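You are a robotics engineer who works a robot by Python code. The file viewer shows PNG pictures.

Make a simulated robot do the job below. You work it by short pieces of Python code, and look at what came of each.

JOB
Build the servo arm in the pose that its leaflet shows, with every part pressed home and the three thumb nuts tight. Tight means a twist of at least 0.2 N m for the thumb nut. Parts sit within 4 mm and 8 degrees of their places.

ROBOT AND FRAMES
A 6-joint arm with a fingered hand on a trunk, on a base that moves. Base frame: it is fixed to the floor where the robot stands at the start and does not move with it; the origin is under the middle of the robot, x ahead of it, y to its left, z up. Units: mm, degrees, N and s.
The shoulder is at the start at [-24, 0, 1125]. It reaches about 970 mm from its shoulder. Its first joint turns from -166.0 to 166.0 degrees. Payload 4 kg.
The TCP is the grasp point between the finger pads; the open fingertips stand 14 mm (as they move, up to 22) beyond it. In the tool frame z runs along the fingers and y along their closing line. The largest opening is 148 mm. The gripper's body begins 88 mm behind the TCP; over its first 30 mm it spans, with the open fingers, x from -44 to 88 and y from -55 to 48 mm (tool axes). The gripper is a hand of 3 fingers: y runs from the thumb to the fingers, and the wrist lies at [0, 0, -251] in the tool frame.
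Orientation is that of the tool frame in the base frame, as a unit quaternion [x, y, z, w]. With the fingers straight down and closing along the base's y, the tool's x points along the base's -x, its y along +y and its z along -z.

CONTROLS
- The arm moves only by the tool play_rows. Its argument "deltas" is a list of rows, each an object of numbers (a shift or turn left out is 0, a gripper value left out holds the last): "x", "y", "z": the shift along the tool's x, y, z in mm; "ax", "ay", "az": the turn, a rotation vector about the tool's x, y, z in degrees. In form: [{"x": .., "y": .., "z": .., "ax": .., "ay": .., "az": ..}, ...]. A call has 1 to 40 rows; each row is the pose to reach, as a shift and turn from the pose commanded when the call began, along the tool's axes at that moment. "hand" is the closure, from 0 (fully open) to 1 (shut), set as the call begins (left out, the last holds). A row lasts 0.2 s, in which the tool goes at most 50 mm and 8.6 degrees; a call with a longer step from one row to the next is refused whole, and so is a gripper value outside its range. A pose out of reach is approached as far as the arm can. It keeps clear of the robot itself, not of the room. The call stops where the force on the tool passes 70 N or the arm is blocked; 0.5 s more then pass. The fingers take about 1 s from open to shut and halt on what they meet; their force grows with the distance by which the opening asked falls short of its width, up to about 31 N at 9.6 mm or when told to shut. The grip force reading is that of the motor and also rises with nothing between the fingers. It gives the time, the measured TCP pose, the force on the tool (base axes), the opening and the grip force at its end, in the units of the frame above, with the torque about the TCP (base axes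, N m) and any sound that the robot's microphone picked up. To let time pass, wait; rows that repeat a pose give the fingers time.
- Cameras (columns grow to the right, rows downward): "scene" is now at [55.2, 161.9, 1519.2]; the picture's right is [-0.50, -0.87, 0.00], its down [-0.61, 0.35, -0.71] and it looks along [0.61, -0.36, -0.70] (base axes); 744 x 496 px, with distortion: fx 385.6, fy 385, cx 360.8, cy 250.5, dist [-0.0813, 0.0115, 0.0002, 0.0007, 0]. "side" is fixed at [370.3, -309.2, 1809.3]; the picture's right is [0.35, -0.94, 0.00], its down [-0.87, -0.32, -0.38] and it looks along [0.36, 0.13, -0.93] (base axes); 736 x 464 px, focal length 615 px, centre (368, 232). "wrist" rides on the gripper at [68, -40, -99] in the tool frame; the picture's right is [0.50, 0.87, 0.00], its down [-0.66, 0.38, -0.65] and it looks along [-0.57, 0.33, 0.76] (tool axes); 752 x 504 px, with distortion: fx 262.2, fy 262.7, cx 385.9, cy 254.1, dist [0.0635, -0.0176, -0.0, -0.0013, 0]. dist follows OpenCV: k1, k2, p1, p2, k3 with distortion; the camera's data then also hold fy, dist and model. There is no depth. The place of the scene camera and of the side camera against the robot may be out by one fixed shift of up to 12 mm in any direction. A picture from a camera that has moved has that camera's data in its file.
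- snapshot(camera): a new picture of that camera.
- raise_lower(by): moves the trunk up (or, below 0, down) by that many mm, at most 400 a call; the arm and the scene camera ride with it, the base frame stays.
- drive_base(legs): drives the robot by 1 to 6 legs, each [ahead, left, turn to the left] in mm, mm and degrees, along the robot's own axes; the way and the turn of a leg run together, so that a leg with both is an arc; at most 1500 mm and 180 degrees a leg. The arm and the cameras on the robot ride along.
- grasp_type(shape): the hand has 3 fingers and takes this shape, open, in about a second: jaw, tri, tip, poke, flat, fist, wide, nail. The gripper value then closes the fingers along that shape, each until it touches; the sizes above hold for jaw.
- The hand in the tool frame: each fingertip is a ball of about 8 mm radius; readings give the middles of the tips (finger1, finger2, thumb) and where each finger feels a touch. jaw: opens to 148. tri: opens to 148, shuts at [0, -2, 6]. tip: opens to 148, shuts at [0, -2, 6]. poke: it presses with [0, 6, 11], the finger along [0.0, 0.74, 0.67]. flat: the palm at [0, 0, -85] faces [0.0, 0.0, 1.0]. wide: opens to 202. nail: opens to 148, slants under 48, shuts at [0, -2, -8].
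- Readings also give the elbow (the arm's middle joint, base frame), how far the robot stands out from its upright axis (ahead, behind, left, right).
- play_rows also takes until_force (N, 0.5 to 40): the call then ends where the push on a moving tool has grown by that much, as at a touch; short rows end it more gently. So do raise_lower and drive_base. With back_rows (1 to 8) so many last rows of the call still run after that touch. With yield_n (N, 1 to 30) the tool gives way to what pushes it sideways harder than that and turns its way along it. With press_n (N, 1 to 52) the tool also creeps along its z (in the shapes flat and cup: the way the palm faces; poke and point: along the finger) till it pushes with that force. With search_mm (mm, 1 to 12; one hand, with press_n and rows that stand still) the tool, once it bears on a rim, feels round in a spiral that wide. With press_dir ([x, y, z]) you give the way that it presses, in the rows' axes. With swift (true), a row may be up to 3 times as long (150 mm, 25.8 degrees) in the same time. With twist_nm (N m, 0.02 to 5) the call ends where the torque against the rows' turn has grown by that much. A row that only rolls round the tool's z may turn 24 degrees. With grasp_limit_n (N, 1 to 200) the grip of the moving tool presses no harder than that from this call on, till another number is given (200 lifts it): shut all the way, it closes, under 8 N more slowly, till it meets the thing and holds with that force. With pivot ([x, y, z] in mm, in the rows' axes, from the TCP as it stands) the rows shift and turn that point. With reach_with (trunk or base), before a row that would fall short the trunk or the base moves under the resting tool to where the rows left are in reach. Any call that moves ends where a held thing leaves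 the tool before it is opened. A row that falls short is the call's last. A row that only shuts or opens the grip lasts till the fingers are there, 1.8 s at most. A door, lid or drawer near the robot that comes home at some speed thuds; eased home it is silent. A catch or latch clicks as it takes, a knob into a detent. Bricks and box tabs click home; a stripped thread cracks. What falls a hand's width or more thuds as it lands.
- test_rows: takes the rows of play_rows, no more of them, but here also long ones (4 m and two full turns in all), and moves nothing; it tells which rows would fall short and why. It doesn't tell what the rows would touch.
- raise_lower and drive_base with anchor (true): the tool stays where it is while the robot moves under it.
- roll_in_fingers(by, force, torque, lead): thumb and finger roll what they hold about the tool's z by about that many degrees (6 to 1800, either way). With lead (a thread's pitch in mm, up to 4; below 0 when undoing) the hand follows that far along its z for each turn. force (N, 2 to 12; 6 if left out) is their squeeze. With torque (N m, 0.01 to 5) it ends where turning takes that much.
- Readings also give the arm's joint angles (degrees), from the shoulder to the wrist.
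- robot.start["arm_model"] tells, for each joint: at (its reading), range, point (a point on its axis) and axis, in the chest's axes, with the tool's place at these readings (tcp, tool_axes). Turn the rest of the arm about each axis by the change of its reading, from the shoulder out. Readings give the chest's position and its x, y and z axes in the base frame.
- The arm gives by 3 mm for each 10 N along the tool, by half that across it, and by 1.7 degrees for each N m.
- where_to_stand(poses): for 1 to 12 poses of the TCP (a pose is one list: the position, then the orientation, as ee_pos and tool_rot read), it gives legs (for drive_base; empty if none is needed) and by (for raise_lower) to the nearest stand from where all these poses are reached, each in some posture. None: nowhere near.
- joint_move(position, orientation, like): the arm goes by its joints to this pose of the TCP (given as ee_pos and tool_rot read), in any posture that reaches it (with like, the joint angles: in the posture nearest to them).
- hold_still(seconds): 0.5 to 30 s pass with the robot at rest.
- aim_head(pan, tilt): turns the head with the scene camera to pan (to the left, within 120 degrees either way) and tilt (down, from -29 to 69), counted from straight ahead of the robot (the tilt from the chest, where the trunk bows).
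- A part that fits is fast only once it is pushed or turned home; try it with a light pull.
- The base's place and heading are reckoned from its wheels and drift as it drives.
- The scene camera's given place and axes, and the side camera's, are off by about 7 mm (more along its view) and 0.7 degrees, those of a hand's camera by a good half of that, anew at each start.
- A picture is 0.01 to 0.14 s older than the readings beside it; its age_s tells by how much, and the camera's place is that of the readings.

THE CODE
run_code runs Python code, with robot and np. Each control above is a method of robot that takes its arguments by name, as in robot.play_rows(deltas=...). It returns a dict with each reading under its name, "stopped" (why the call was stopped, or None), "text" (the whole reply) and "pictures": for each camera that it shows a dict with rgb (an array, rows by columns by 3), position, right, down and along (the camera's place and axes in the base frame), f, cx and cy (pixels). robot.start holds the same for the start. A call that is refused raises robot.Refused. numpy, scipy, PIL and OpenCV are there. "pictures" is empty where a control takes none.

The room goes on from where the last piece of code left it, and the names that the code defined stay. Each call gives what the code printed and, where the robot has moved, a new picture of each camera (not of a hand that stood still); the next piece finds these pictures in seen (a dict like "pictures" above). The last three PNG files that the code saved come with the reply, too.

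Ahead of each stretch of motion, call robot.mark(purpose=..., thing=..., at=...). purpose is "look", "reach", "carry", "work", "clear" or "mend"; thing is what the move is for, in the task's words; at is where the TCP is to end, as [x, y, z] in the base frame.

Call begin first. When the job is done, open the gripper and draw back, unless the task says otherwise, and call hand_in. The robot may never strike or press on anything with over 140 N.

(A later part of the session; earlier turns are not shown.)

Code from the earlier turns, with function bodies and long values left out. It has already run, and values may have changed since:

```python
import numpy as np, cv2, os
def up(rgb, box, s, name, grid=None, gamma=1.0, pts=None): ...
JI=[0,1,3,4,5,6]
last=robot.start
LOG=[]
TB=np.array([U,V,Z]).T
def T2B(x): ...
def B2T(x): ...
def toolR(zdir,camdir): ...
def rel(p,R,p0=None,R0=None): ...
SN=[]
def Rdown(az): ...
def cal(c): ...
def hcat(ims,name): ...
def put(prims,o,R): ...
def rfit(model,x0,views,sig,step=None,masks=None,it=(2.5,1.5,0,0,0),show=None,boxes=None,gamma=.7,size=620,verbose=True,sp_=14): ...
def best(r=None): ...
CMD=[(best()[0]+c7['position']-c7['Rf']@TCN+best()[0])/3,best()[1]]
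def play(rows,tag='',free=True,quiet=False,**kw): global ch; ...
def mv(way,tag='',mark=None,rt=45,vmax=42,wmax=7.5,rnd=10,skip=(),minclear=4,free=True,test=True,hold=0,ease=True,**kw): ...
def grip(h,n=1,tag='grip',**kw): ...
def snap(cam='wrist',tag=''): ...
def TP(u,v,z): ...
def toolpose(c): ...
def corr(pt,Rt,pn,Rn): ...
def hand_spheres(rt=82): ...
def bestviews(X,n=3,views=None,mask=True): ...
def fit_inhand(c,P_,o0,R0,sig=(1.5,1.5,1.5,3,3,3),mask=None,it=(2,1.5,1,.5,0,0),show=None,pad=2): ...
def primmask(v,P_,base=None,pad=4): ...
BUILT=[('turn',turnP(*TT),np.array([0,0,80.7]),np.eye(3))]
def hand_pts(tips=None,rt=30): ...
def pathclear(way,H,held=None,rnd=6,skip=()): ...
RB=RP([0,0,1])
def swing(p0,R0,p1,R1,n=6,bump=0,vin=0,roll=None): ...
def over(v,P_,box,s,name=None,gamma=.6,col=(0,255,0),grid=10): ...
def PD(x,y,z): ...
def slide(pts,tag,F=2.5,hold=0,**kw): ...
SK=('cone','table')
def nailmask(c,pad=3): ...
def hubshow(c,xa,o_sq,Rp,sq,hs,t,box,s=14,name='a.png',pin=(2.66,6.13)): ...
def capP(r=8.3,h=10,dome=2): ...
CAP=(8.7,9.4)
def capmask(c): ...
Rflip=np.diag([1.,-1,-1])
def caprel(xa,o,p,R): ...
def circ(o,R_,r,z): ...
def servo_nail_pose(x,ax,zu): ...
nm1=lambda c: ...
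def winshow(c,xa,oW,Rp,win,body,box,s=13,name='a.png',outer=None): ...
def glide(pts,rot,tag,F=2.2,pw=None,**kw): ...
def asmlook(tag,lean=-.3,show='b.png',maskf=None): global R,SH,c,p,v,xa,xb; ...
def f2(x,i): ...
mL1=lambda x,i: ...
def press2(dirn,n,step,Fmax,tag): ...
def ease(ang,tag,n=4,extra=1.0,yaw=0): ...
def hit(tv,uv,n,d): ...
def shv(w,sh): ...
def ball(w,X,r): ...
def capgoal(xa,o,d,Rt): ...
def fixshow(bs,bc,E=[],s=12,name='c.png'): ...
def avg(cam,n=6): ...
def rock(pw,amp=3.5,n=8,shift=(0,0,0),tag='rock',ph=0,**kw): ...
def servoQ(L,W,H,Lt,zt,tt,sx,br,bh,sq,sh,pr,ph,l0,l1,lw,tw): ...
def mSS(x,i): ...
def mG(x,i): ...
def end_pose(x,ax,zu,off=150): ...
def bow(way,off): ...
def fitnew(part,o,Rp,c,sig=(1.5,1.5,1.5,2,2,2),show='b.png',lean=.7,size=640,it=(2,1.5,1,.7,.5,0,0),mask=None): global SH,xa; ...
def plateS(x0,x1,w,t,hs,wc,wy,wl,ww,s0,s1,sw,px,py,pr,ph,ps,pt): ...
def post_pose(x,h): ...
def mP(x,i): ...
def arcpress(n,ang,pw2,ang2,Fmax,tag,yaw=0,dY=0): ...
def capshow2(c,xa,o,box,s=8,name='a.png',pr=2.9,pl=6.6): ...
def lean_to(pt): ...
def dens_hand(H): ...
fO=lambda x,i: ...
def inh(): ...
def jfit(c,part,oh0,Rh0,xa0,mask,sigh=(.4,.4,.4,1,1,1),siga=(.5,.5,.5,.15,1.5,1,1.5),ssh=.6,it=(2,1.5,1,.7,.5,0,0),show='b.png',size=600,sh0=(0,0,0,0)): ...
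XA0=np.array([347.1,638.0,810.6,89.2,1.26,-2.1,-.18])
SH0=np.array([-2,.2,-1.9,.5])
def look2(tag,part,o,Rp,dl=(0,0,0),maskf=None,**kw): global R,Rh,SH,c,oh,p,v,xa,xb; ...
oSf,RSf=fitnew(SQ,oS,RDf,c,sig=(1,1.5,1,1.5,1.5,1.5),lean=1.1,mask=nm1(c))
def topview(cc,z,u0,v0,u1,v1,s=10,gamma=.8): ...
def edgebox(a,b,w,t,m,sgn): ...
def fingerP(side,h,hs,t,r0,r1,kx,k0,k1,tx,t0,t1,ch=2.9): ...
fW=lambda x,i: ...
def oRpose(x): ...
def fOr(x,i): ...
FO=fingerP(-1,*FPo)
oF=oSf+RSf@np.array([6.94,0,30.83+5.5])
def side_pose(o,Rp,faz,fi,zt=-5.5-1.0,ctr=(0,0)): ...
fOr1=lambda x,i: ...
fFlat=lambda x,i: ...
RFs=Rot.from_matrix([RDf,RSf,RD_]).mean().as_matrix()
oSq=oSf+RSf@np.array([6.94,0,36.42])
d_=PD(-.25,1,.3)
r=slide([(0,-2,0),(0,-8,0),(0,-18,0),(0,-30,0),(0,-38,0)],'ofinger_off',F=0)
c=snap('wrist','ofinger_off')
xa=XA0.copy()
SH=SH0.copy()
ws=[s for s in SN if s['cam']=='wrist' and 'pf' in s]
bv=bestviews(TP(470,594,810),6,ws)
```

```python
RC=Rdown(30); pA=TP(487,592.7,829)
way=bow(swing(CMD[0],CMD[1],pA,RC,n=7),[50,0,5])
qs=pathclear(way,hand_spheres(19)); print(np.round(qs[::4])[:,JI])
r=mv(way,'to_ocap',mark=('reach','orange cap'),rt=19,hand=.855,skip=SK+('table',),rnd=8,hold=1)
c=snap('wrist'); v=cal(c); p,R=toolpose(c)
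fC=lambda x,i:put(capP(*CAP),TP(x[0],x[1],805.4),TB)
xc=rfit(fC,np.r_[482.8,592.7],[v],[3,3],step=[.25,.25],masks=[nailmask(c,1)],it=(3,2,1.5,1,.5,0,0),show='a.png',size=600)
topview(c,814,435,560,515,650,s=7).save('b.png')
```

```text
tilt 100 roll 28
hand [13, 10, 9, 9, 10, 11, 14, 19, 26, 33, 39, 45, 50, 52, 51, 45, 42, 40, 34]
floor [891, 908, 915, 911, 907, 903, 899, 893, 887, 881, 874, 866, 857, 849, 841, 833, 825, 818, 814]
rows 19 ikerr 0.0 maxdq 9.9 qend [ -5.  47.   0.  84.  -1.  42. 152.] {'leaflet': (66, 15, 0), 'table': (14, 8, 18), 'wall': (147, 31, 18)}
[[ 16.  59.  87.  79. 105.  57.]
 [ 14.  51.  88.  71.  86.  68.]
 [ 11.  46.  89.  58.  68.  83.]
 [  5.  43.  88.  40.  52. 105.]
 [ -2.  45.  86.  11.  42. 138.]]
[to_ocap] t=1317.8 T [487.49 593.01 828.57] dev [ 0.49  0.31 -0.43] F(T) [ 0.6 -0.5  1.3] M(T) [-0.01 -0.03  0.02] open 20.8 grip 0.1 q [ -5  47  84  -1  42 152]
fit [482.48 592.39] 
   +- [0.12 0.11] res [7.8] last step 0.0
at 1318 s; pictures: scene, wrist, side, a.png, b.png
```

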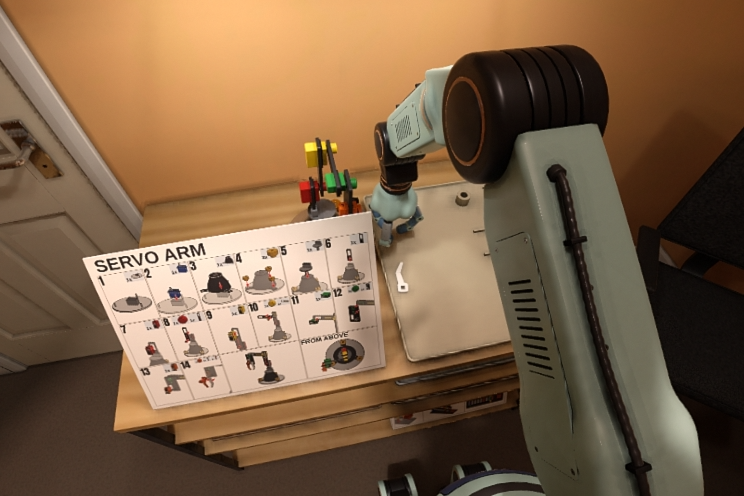

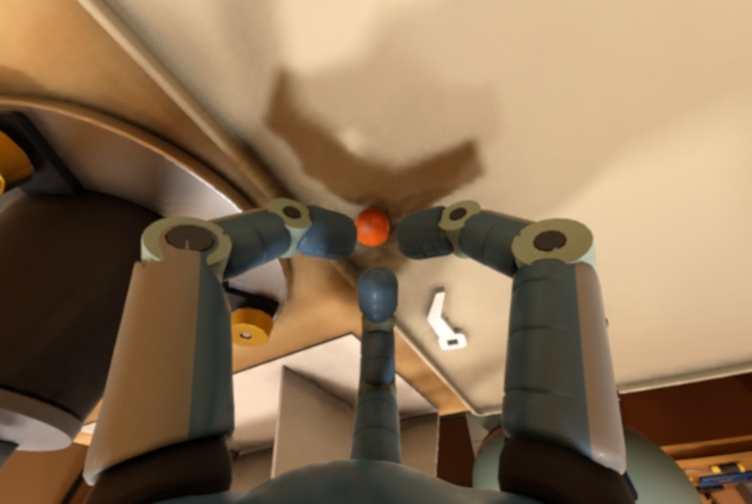

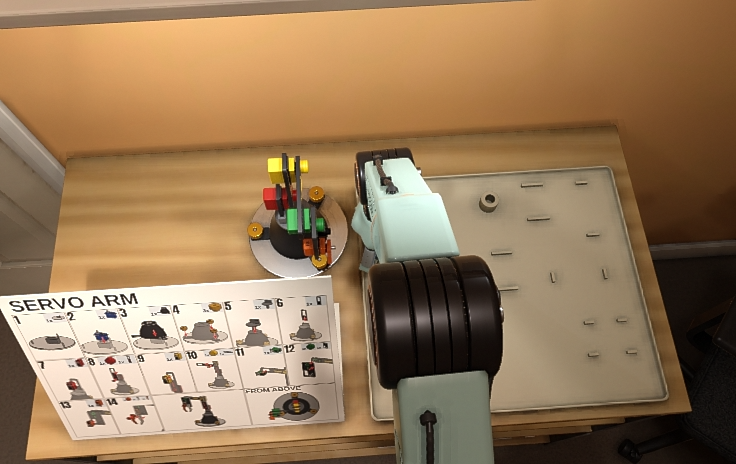

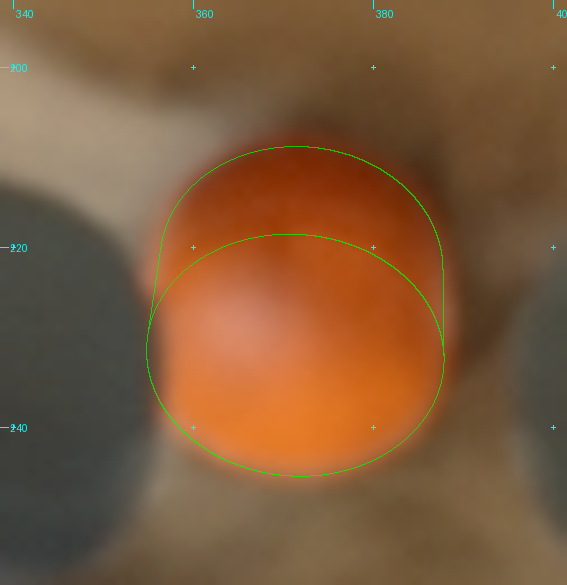

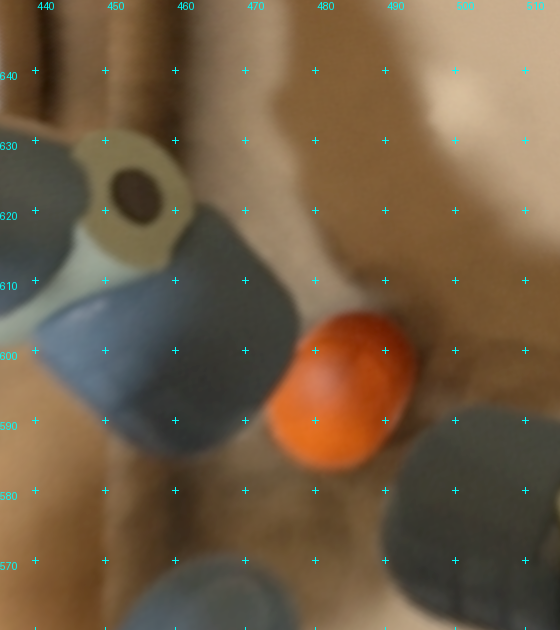

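```python
pt=TP(xc[0]+3.8,xc[1],805.3); pc,Rc=corr(pt,RC,p,R)
r=mv([(pc+[0,0,13],Rc),(pc,Rc)],'ocap_down',mark=('reach','orange cap'),rt=19,skip=SK+('table',),rnd=3,vmax=6,until_force=3)
print(r['fingertips'],r.get('touch'))
c=snap('wrist'); v=cal(c); p,R=toolpose(c)
xc2=rfit(fC,xc,[v],[3,3],step=[.25,.25],masks=[nailmask(c,0)],it=(2,1.5,1,.5,0,0))
over(v,[circ(TP(xc2[0],xc2[1],805.4),TB,8.7,z) for z in (0,9.4)],(330,205,420,295),8,'a.png'); print(B2T(p))
```

```text
[ocap_down] t=1319.3 T [485.74 592.49 805.65] dev [-0.26  0.54  0.27] F(T) [-0.9  0.7 -0.4] M(T) [ 0.01 -0.    0.  ] open 20.8 grip 0.1 q [ -5  50  83  -1  40 152]
[[16.7, 9.4, -8.1], [-16.7, 9.8, -8.1], [-0.1, -19.6, -8.4]] None
fit [483.4  592.36] 
   +- [0.09 0.13] res [7.0] last step 0.01
[486.3  592.69 805.72]
at 1319 s; pictures: scene, wrist, side, a.png
```

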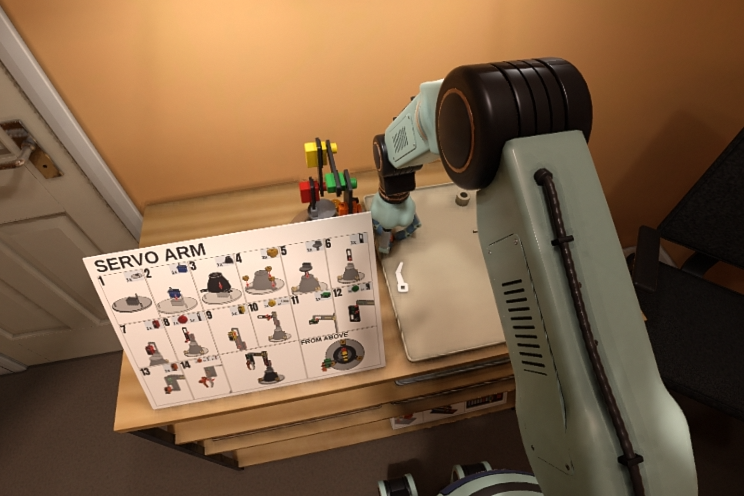

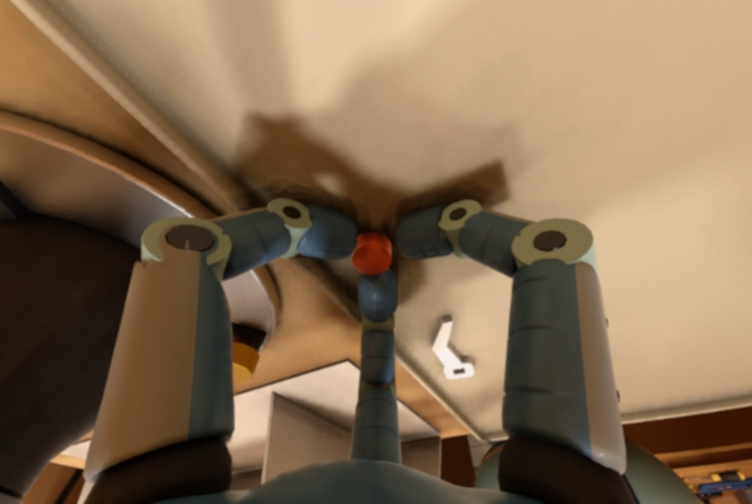

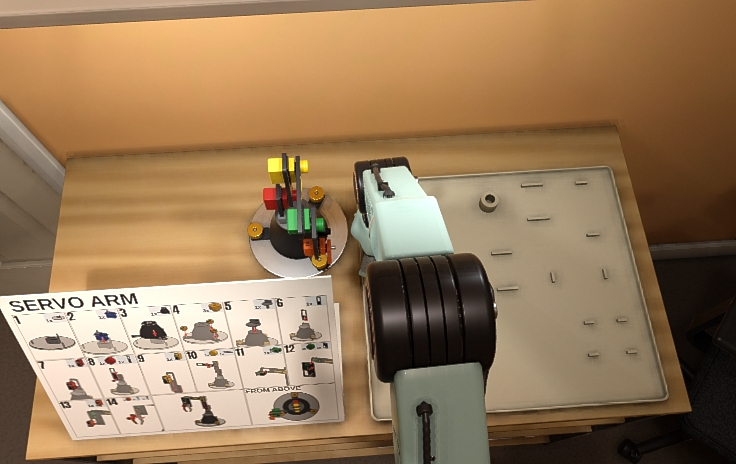

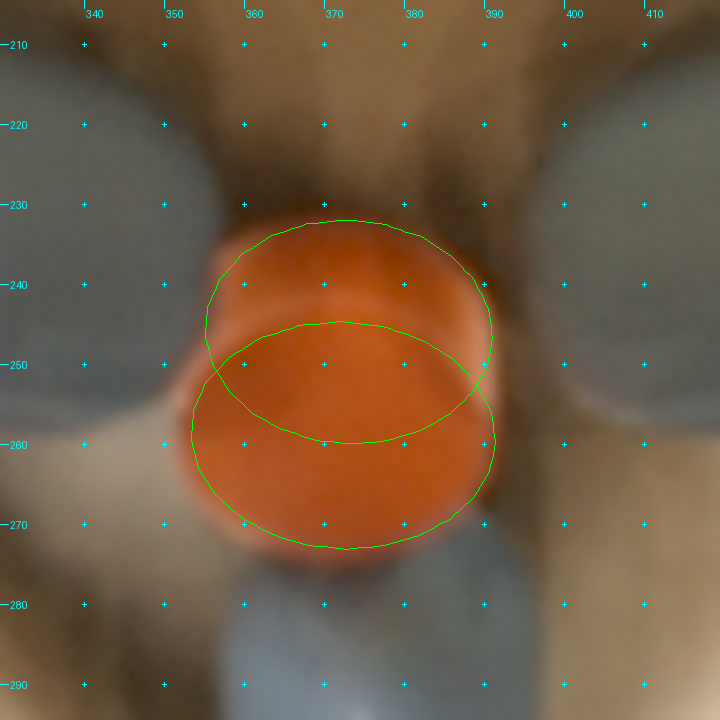

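```python
r=play([rel(CMD[0]+[0,0,-.6],CMD[1],*CMD)]*1+[rel(CMD[0]+[0,0,-.6],CMD[1],*CMD)]*4,'grip',free=False,hand=.97,grasp_limit_n=5); print(r['fingertips'],r.get('touch'))
c=snap('wrist'); v=cal(c); p,R=toolpose(c)
oh0=R.T@(TP(486,592.5,805.4)-p); Rh0=R.T@TB
oh,Rh=fit_inhand(c,capP(*CAP),oh0,Rh0,sig=(2,2,.5,2,2,0),mask=capmask(c),it=(2,1.5,1,.5,0,0))
print(oh.round(2),np.degrees(Rh[:2,2]).round(1))
hcat([over(v,[circ(p+R@oh,R@Rh,8.7,z) for z in (0,9.4)],(335,210,415,290),8),up([s for s in SN if s['tag']=='gcap_carry' and s['cam']=='wrist'][0]['rgb'],(335,210,415,290),8,None,grid=10,gamma=.6)],'a.png')
```

```text
[grip] t=1320.8 T [485.56 591.95 804.39] dev [-0.36 -0.16 -0.47] F(T) [0.1 0.4 1.4] M(T) [0.   0.01 0.  ] open 14.6 grip 3.3 q [ -5  50  83  -1  40 152]
   meanF(T) [-0.47  0.39 -0.01]
[[12.0, 7.0, -8.3], [-13.2, 8.0, -9.0], [0.0, -16.2, -7.8]] [[6.8, 4.5, -8.2], [-9.0, 4.1, -8.4], [-1.0, -9.9, -7.8]]
fit [-1.28 -0.38 -1.08  0.27  1.12  0.  ] 
   +- [0.4  0.28 0.42 1.43 1.51 0.  ] res [5.2] last step 0.47
[-1.28 -0.38 -1.08] [-1.1  0.3]
at 1321 s; pictures: scene, wrist, side, a.png
```

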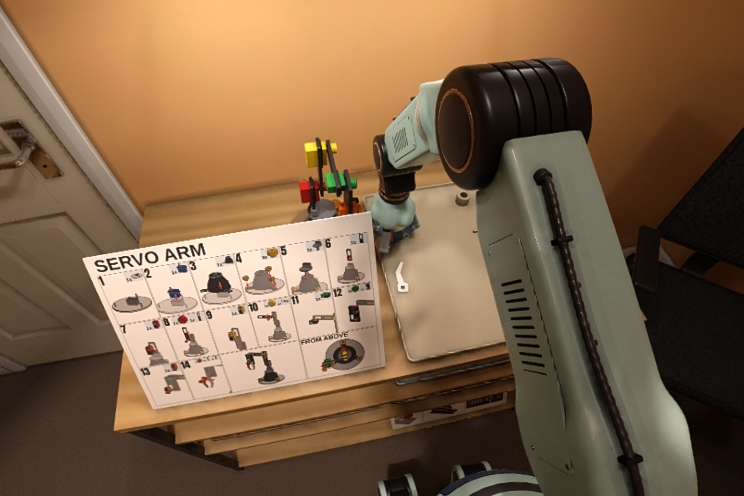

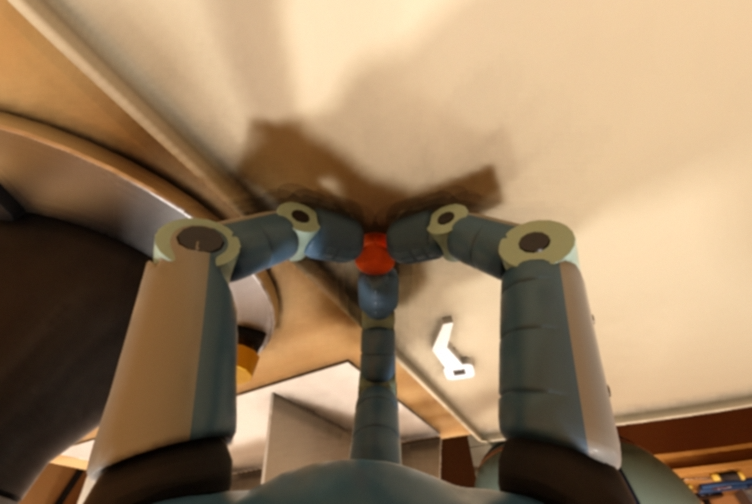

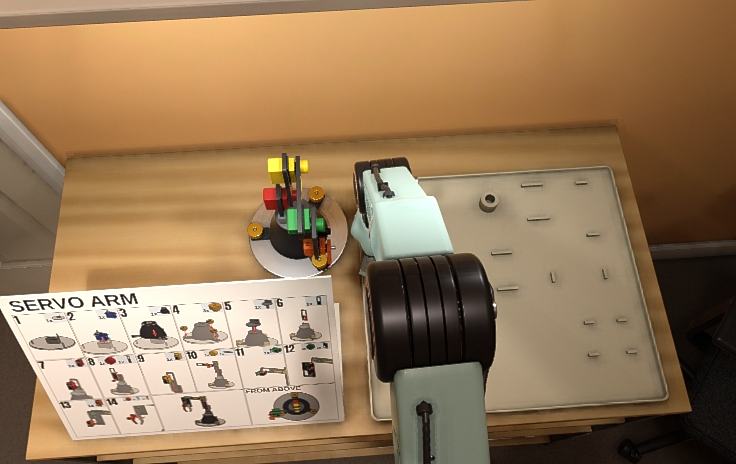

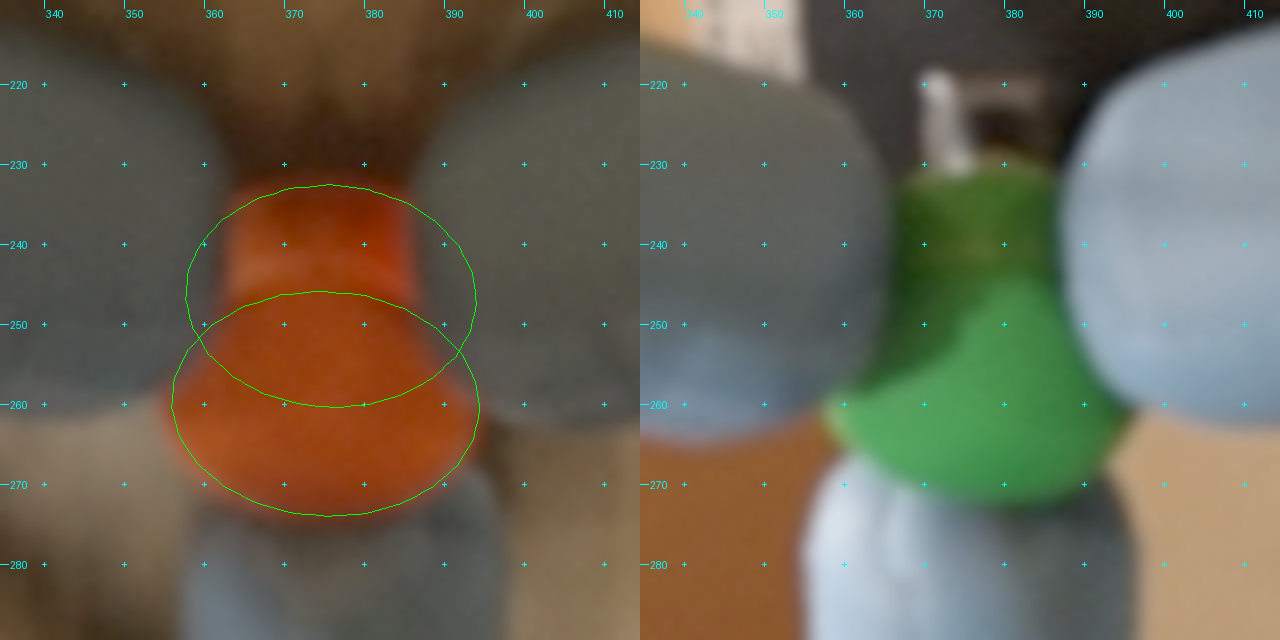

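```python
oC=oSf+RSf@np.array([6.94,0,36.5]); print(oC)
Rt0=toolR(PD(0,1,0),PD(1,0,0))
pg,Rg=capgoal(xa,oC,(0,-12.5,0),Rt0); print(B2T(pg))
p0,R0=CMD[0].copy(),CMD[1].copy()
way=[(p0+T2B([2,0,10]),R0),(p0+T2B([5,0,26]),R0)]+bow(swing(p0+T2B([5,0,26]),R0,pg+PD(0,-24,0),Rg,n=6),[48,0,5])+[(pg,Rg)]
qs=pathclear(way,hand_pts(last['fingertips'])); print(np.round(qs[-1]))
r=mv(way,'ocap_carry',mark=('carry','orange cap'),rt=16,skip=SK+('table',),rnd=8,hold=1)
print(r['fingertips'],r.get('touch'))
c=snap('wrist'); v=cal(c); p,R=toolpose(c)
oh1,Rh1=fit_inhand(c,capP(*CAP),oh,Rh,sig=(1,1,.7,3,3,0),mask=capmask(c),it=(1.5,1,.5,0,0)); print(oh1.round(2),np.degrees(Rh1[:2,2]).round(1))
oh,Rh=oh1,Rh1
def caplook2(tag,o,dl=(0,0,0),**kw):
    global c,v,p,R,xa,SH
    c=snap('wrist',tag); v=cal(c); p,R=toolpose(c)
    mk=primmask(v,put(capP(*CAP),p+R@oh,R@Rh),nailmask(c,2),2); x0=xa.copy(); x0[4:7]+=dl
    _,_,xa,SH=jfit(c,None,oh,Rh,x0,mk,sh0=SH,**kw)
    return caprel(xa,o,p,R)
e=caplook2('ocap_pre',oC)
capshow2(c,xa,oC,(340,195,415,290),s=8,pr=2.7,pl=7.0)
fixshow((305,215,360,275),(340,180,390,225),s=12)
```

```text
[-99.68 -60.02 182.59]
[418.26 534.03 986.62]
tilt 91 roll -30
hand [34, 52, 57, 64, 64, 64, 61, 58, 55, 50, 46, 42, 38, 35, 30, 27, 27, 15, 6]
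floor [818, 837, 846, 855, 864, 872, 880, 886, 893, 899, 905, 911, 916, 920, 923, 927, 931, 919, 919]
rows 19 ikerr 0.0 maxdq 10.0 qend [ 14.  55.   0.  88.  76. 101.  58.] {'leaflet': (54, 15, 18), 'table': (5, 8, 0), 'wall': (147, 31, 0)}
[ 14.  55.   0.  88.  76. 101.  58.]
[ocap_carry] t=1324.4 T [418.6  534.81 986.65] dev [0.34 0.78 0.02] F(T) [ 0.8 -0.   0.7] M(T) [-0.04 -0.01  0.01] open 14.5 grip 3.2 q [ 14  55  88  77 101  58]
[[12.8, 6.7, -8.2], [-13.7, 7.9, -8.4], [0.0, -15.0, -7.1]] [[7.1, 4.2, -7.4], [-8.3, 4.1, -8.8], [-1.0, -8.8, -8.2]]
fit [-0.97 -0.61 -1.02  2.02  0.45  0.  ] 
   +- [0.45 0.35 0.49 2.09 2.01 0.  ] res [10.8] last step 0.69
[-0.97 -0.61 -1.02] [-1.5  2.3]
fit [ -0.97  -0.61  -1.02   0.     0.     0.   347.06 637.88 810.84  89.23   1.16  -2.23  -0.2   -1.48   0.54  -1.54   1.02] 
   +- [0.   0.   0.   0.   0.   0.   0.03 0.02 0.02 0.04 0.02 0.02 0.04 0.08 0.11 0.1  0.15] res [8.0, 21.5, 21.9] last step 0.03
cap minus seat [  1.2  -12.13  -0.5 ] axis [-1.7 -1.3]
at 1324 s; pictures: scene, wrist, side, b.png, a.png, c.png
```

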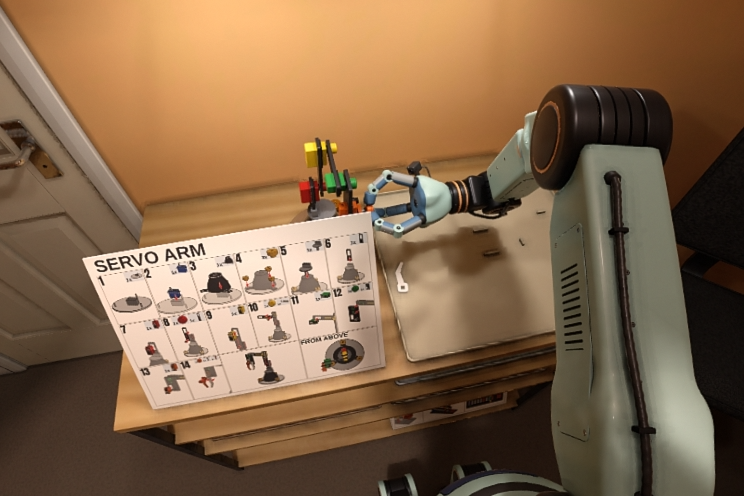

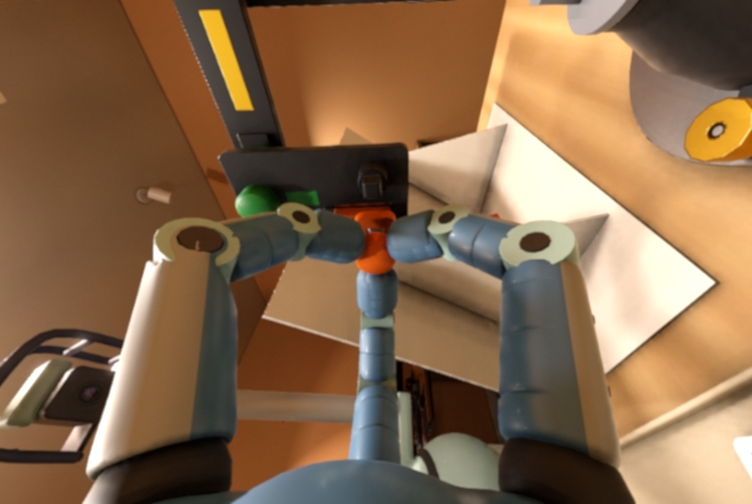

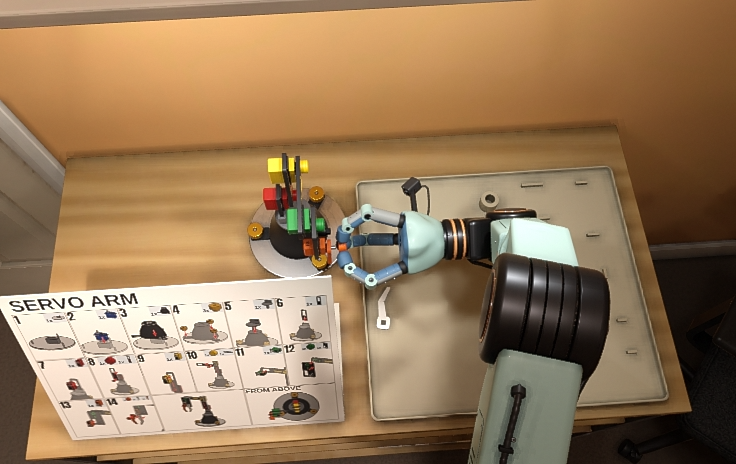

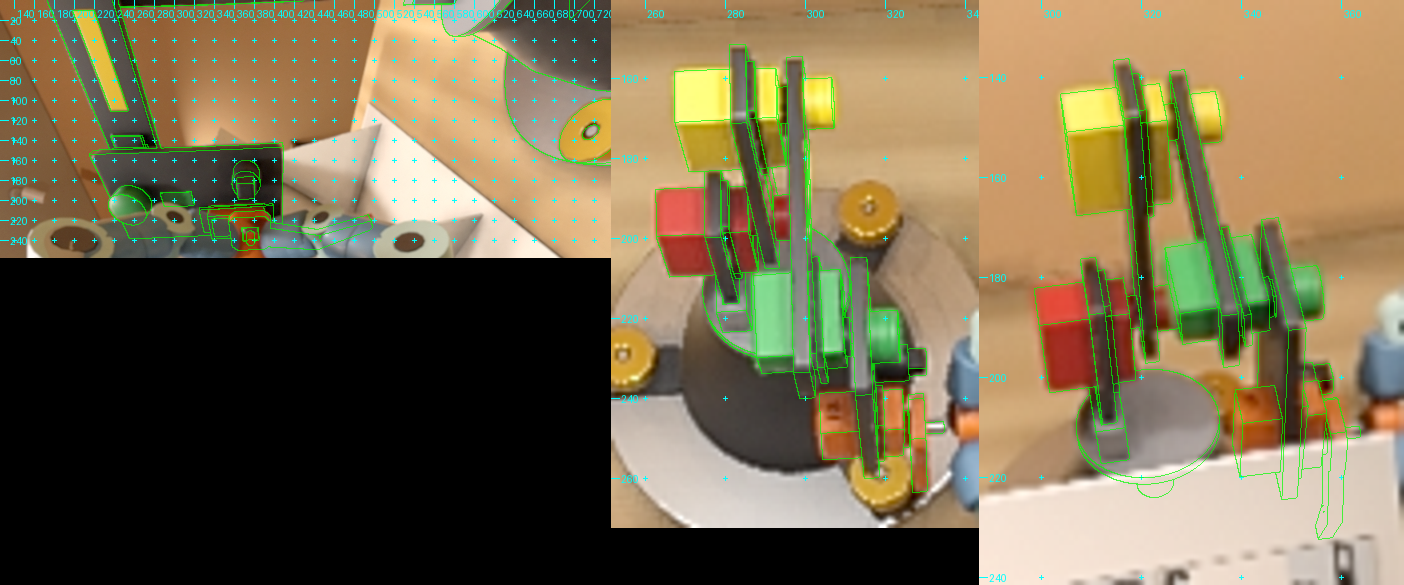

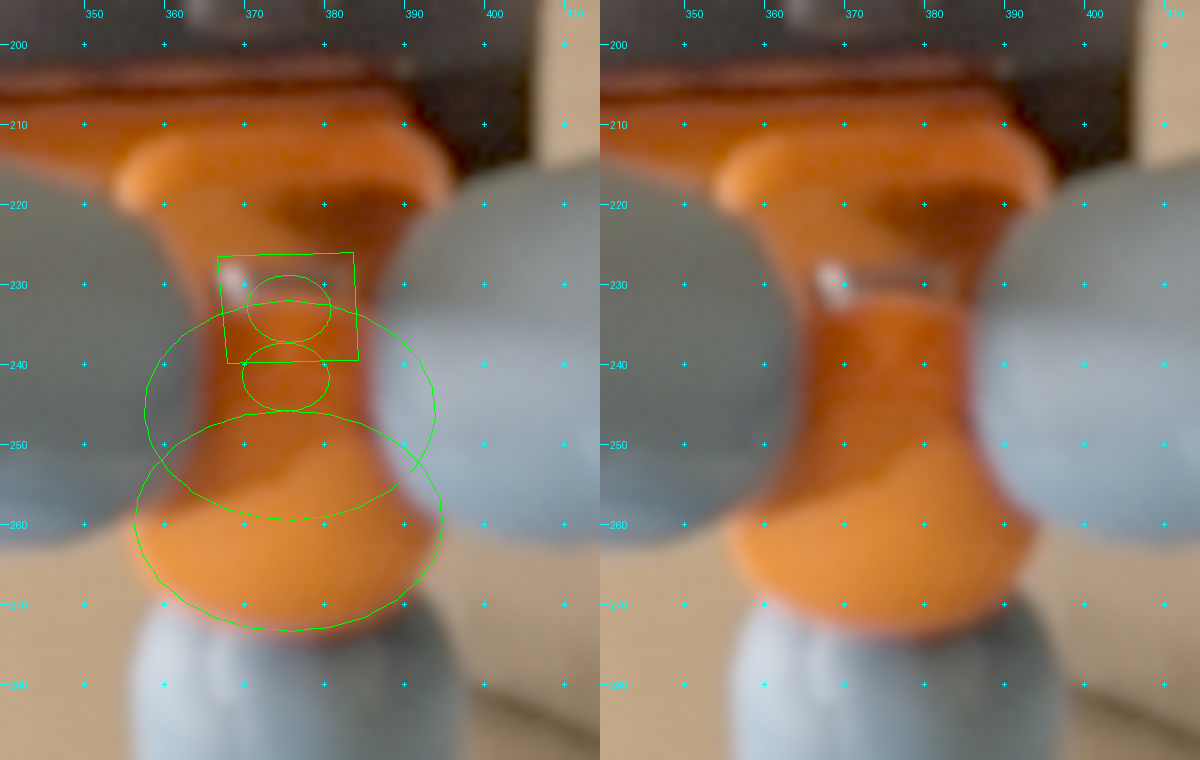

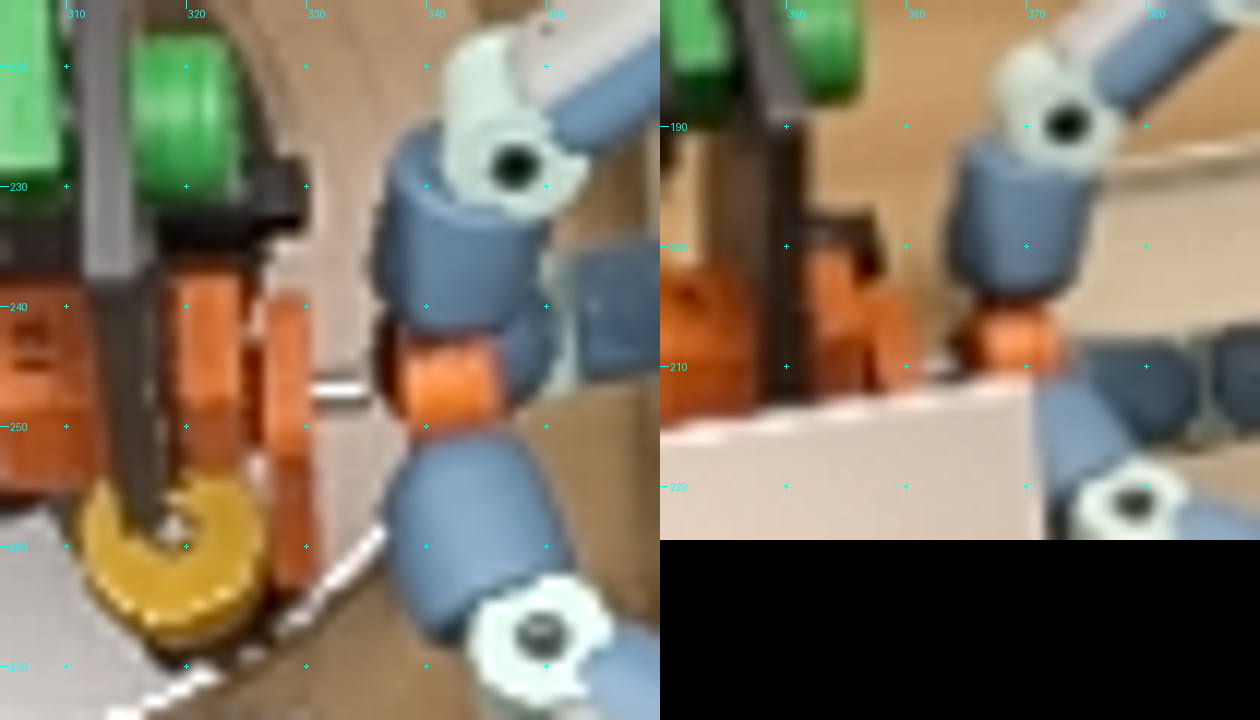

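```python
r=glide([(-.7,1.2,.3),(-1.0,3,.4),(-1.0,5,.4),(-1.0,7,.4),(-1.0,9,.4)],(0,0,0),'ocap_on',F=2.3)
print(r.get('touch'))
e=caplook2('ocap_on',oC,dl=(-.3,0,-.2))
capshow2(c,xa,oC,(340,195,415,290),s=8,pr=2.7,pl=7.0)
fixshow((305,215,360,275),(340,180,390,225),s=12)
```

```text
[ocap_on] t=1325.6 T [409.51 533.29 987.63] dev [0.15 0.06 0.6 ] F(T) [-0.   0.9  0.1] M(T) [ 0.    0.   -0.01] open 14.8 grip 3.7 q [ 13  55  89  77 100  58]
   went (plate XYZ) [-1.5  9.1  1. ] [[12.8, 6.7, -8.2], [-13.1, 7.9, -7.3], [0.0, -15.0, -7.1]] [[7.1, 4.2, -7.7], [-8.0, 3.8, -7.4], [-1.1, -8.8, -8.4]]
[[7.1, 4.2, -7.7], [-8.0, 3.8, -7.4], [-1.1, -8.8, -8.4]]
fit [ -0.97  -0.61  -1.02   0.     0.     0.   347.26 637.8  811.2   88.98   0.93  -2.31  -0.28  -1.39   0.6   -1.37   1.18] 
   +- [0.   0.   0.   0.   0.   0.   0.03 0.02 0.02 0.04 0.02 0.02 0.04 0.08 0.12 0.1  0.15] res [8.4, 20.9, 22.1] last step 0.03
cap minus seat [-0.31 -4.41  0.17] axis [-1.4 -1.5]
at 1326 s; pictures: scene, wrist, side, b.png, a.png, c.png
```

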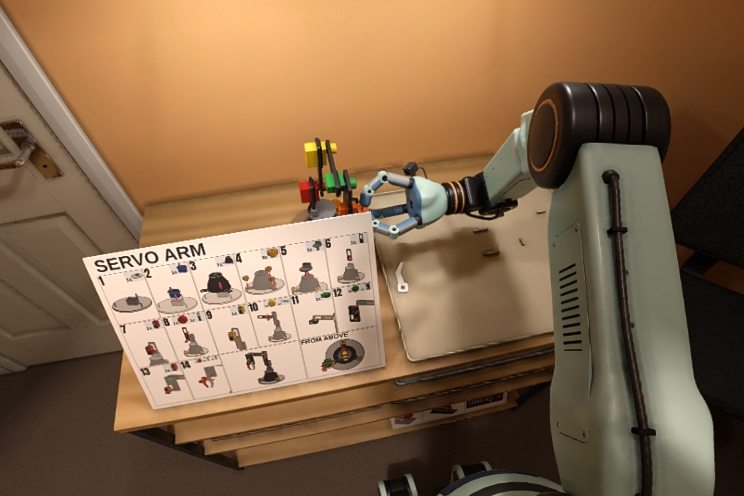

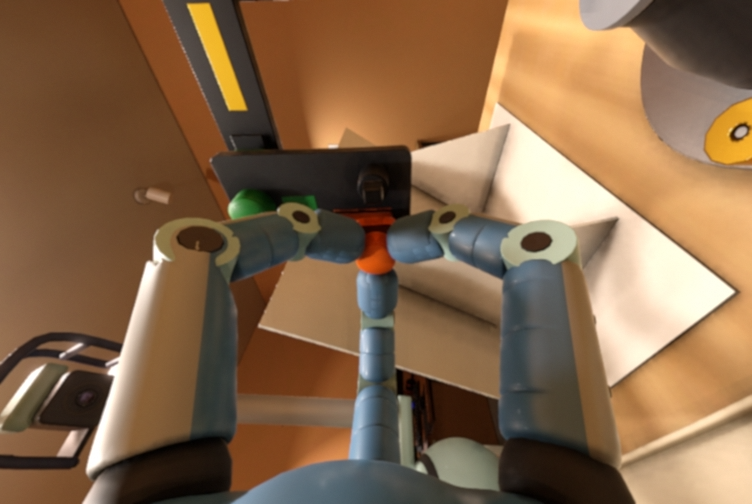

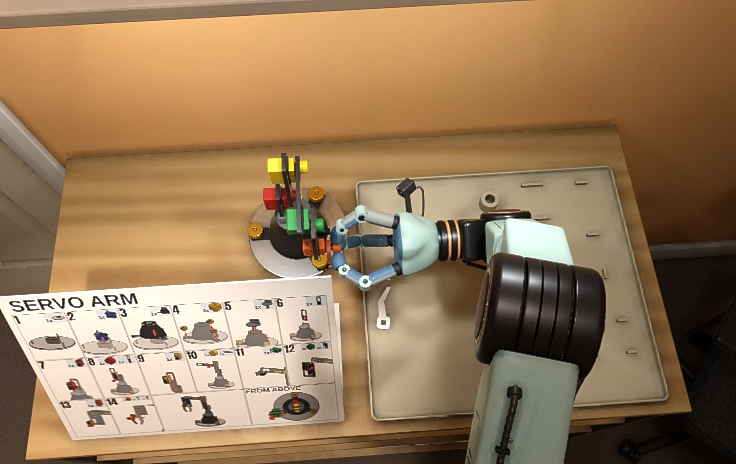

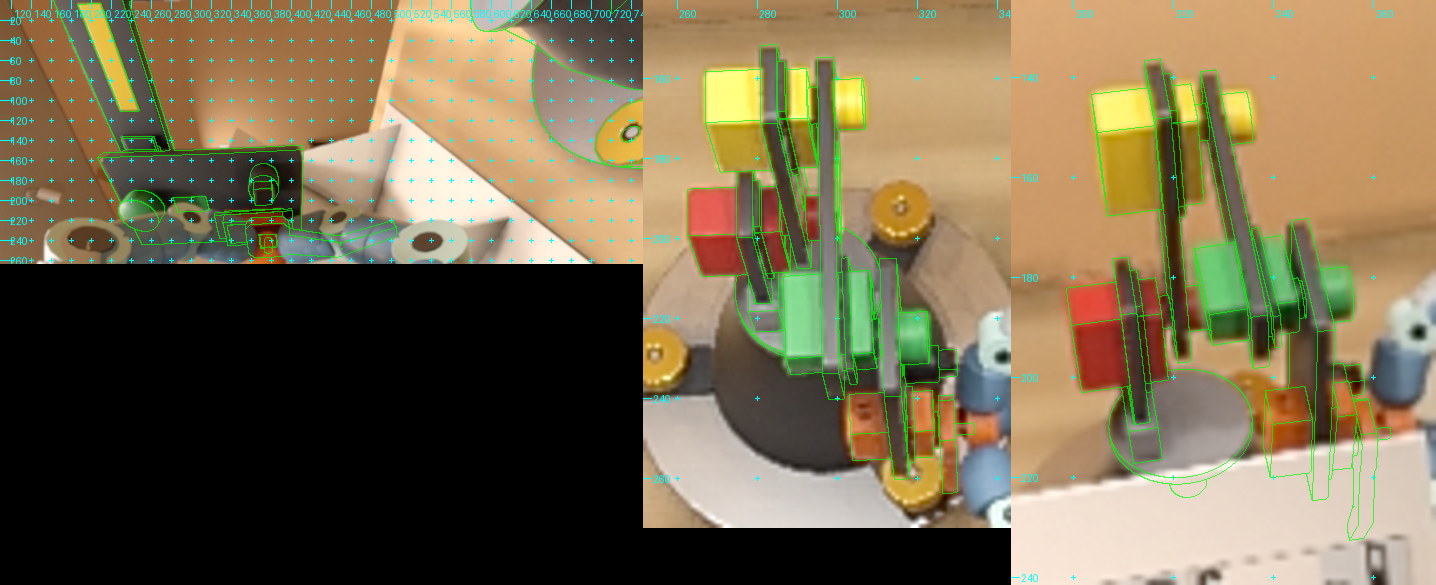

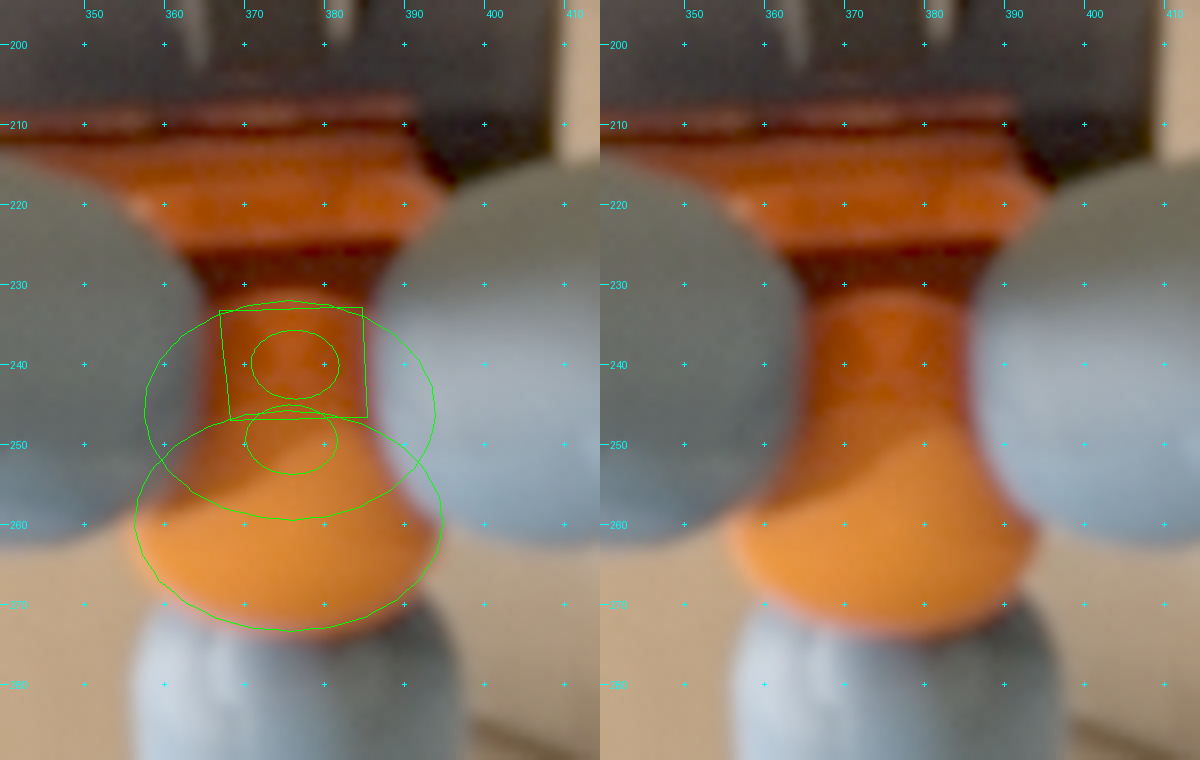

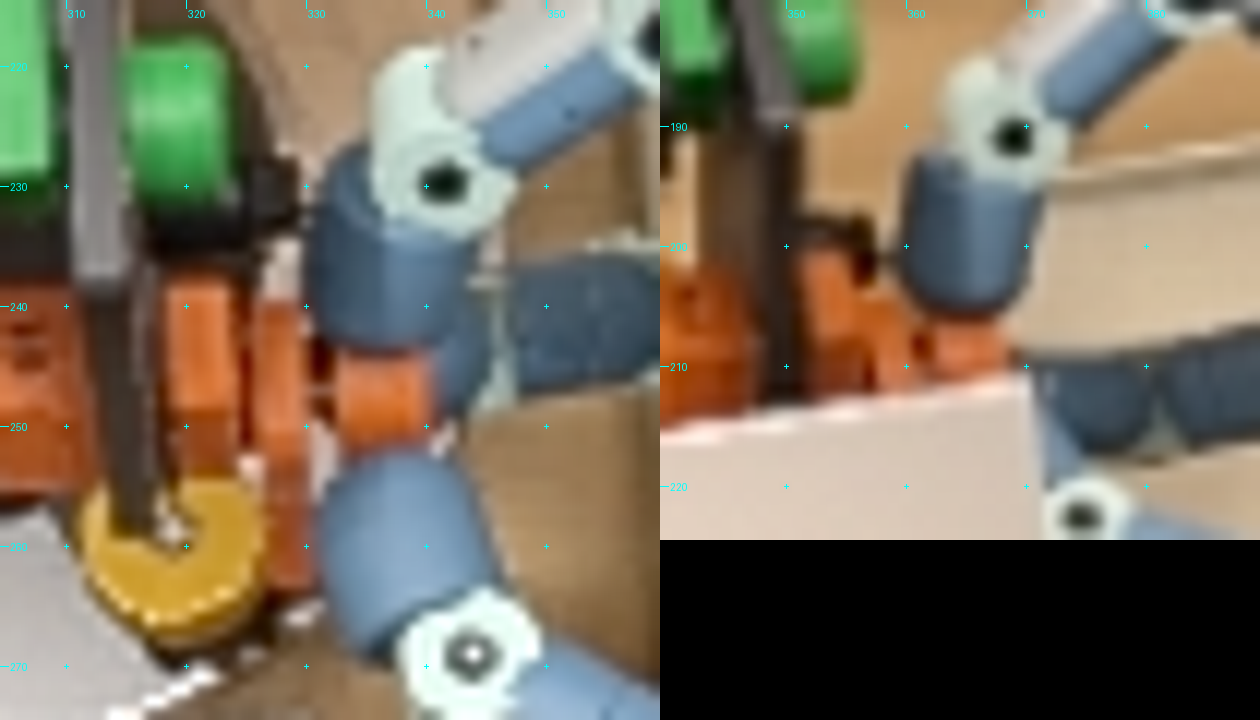

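```python
robot.mark(purpose='work',thing='orange cap',at=[float(x) for x in best()[0]+PD(-1,11,2.5)])
r=glide([(.2,2,0),(.2,4,.1),(-.2,6,.8),(-.7,8,1.6),(-1.2,9.5,2.2)],(-1.2,0,-.5),'ocap_on2',F=2.4,pw=p+R@oh)
if 'heard' not in r:
    d_=PD(-.25,1,.35); r=press2(d_/np.linalg.norm(d_),7,1.3,3.6,'ocap_press')
print(r.get('touch'))
e=caplook2('ocap_press',oC,dl=(-3,-.3,-1.5)); print(xa.round(2))
capshow2(c,xa,oC,(340,195,415,290),s=8,pr=2.7,pl=7.0)
fixshow((295,215,350,275),(330,180,380,225),s=12)
```

```text
[ocap_on2] t=1327.1 T [400.83 532.22 989.35] dev [0.94 0.19 0.14] F(T) [ 1.2 -1.   0.2] M(T) [0.   0.   0.03] open 14.9 grip 2.8 q [12 54 91 78 99 57]
   went (plate XYZ) [-1.1  8.7  1.7] [[12.8, 6.7, -8.2], [-13.1, 7.9, -7.3], [0.0, -15.0, -7.1]] [[6.9, 2.9, -7.9], [-8.6, 4.4, -8.2], [-1.1, -8.9, -8.1]]
went 1.8 F 2.1 [ 2.6 -0.2  0.6] [ 2.6 -0.2  0.6]  
went 2.8 F 2.2 [ 2.7 -1.   0.1] [ 2.7 -1.   0.1]  
went 3.6 F 2.5 [2.3 1.5 0. ] [2.3 1.5 0. ]  
went 4.4 F 2.7 [2.9 0.4 0.2] [2.9 0.4 0.2]  
went 5.6 F 3.9 [ 4.1  0.1 -0.3] [ 4.1  0.1 -0.3]  
[[8.5, 4.7, -4.7], [-9.0, 4.3, -9.0], [-0.8, -9.4, -8.7]]
fit [ -0.97  -0.61  -1.02   0.     0.     0.   347.45 637.05 810.99  89.35  -3.13  -2.55  -2.23  -1.97   0.12  -2.46   0.88] 
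   +- [0.   0.   0.   0.   0.   0.   0.03 0.02 0.02 0.05 0.02 0.02 0.05 0.08 0.12 0.11 0.15] res [7.5, 21.1, 22.0] last step 0.02
cap minus seat [-0.08 -0.22 -0.08] axis [-0.5 -4.7]
[347.45 637.05 810.99  89.35  -3.13  -2.55  -2.23]
at 1330 s; pictures: scene, wrist, side, b.png, a.png, c.png
```

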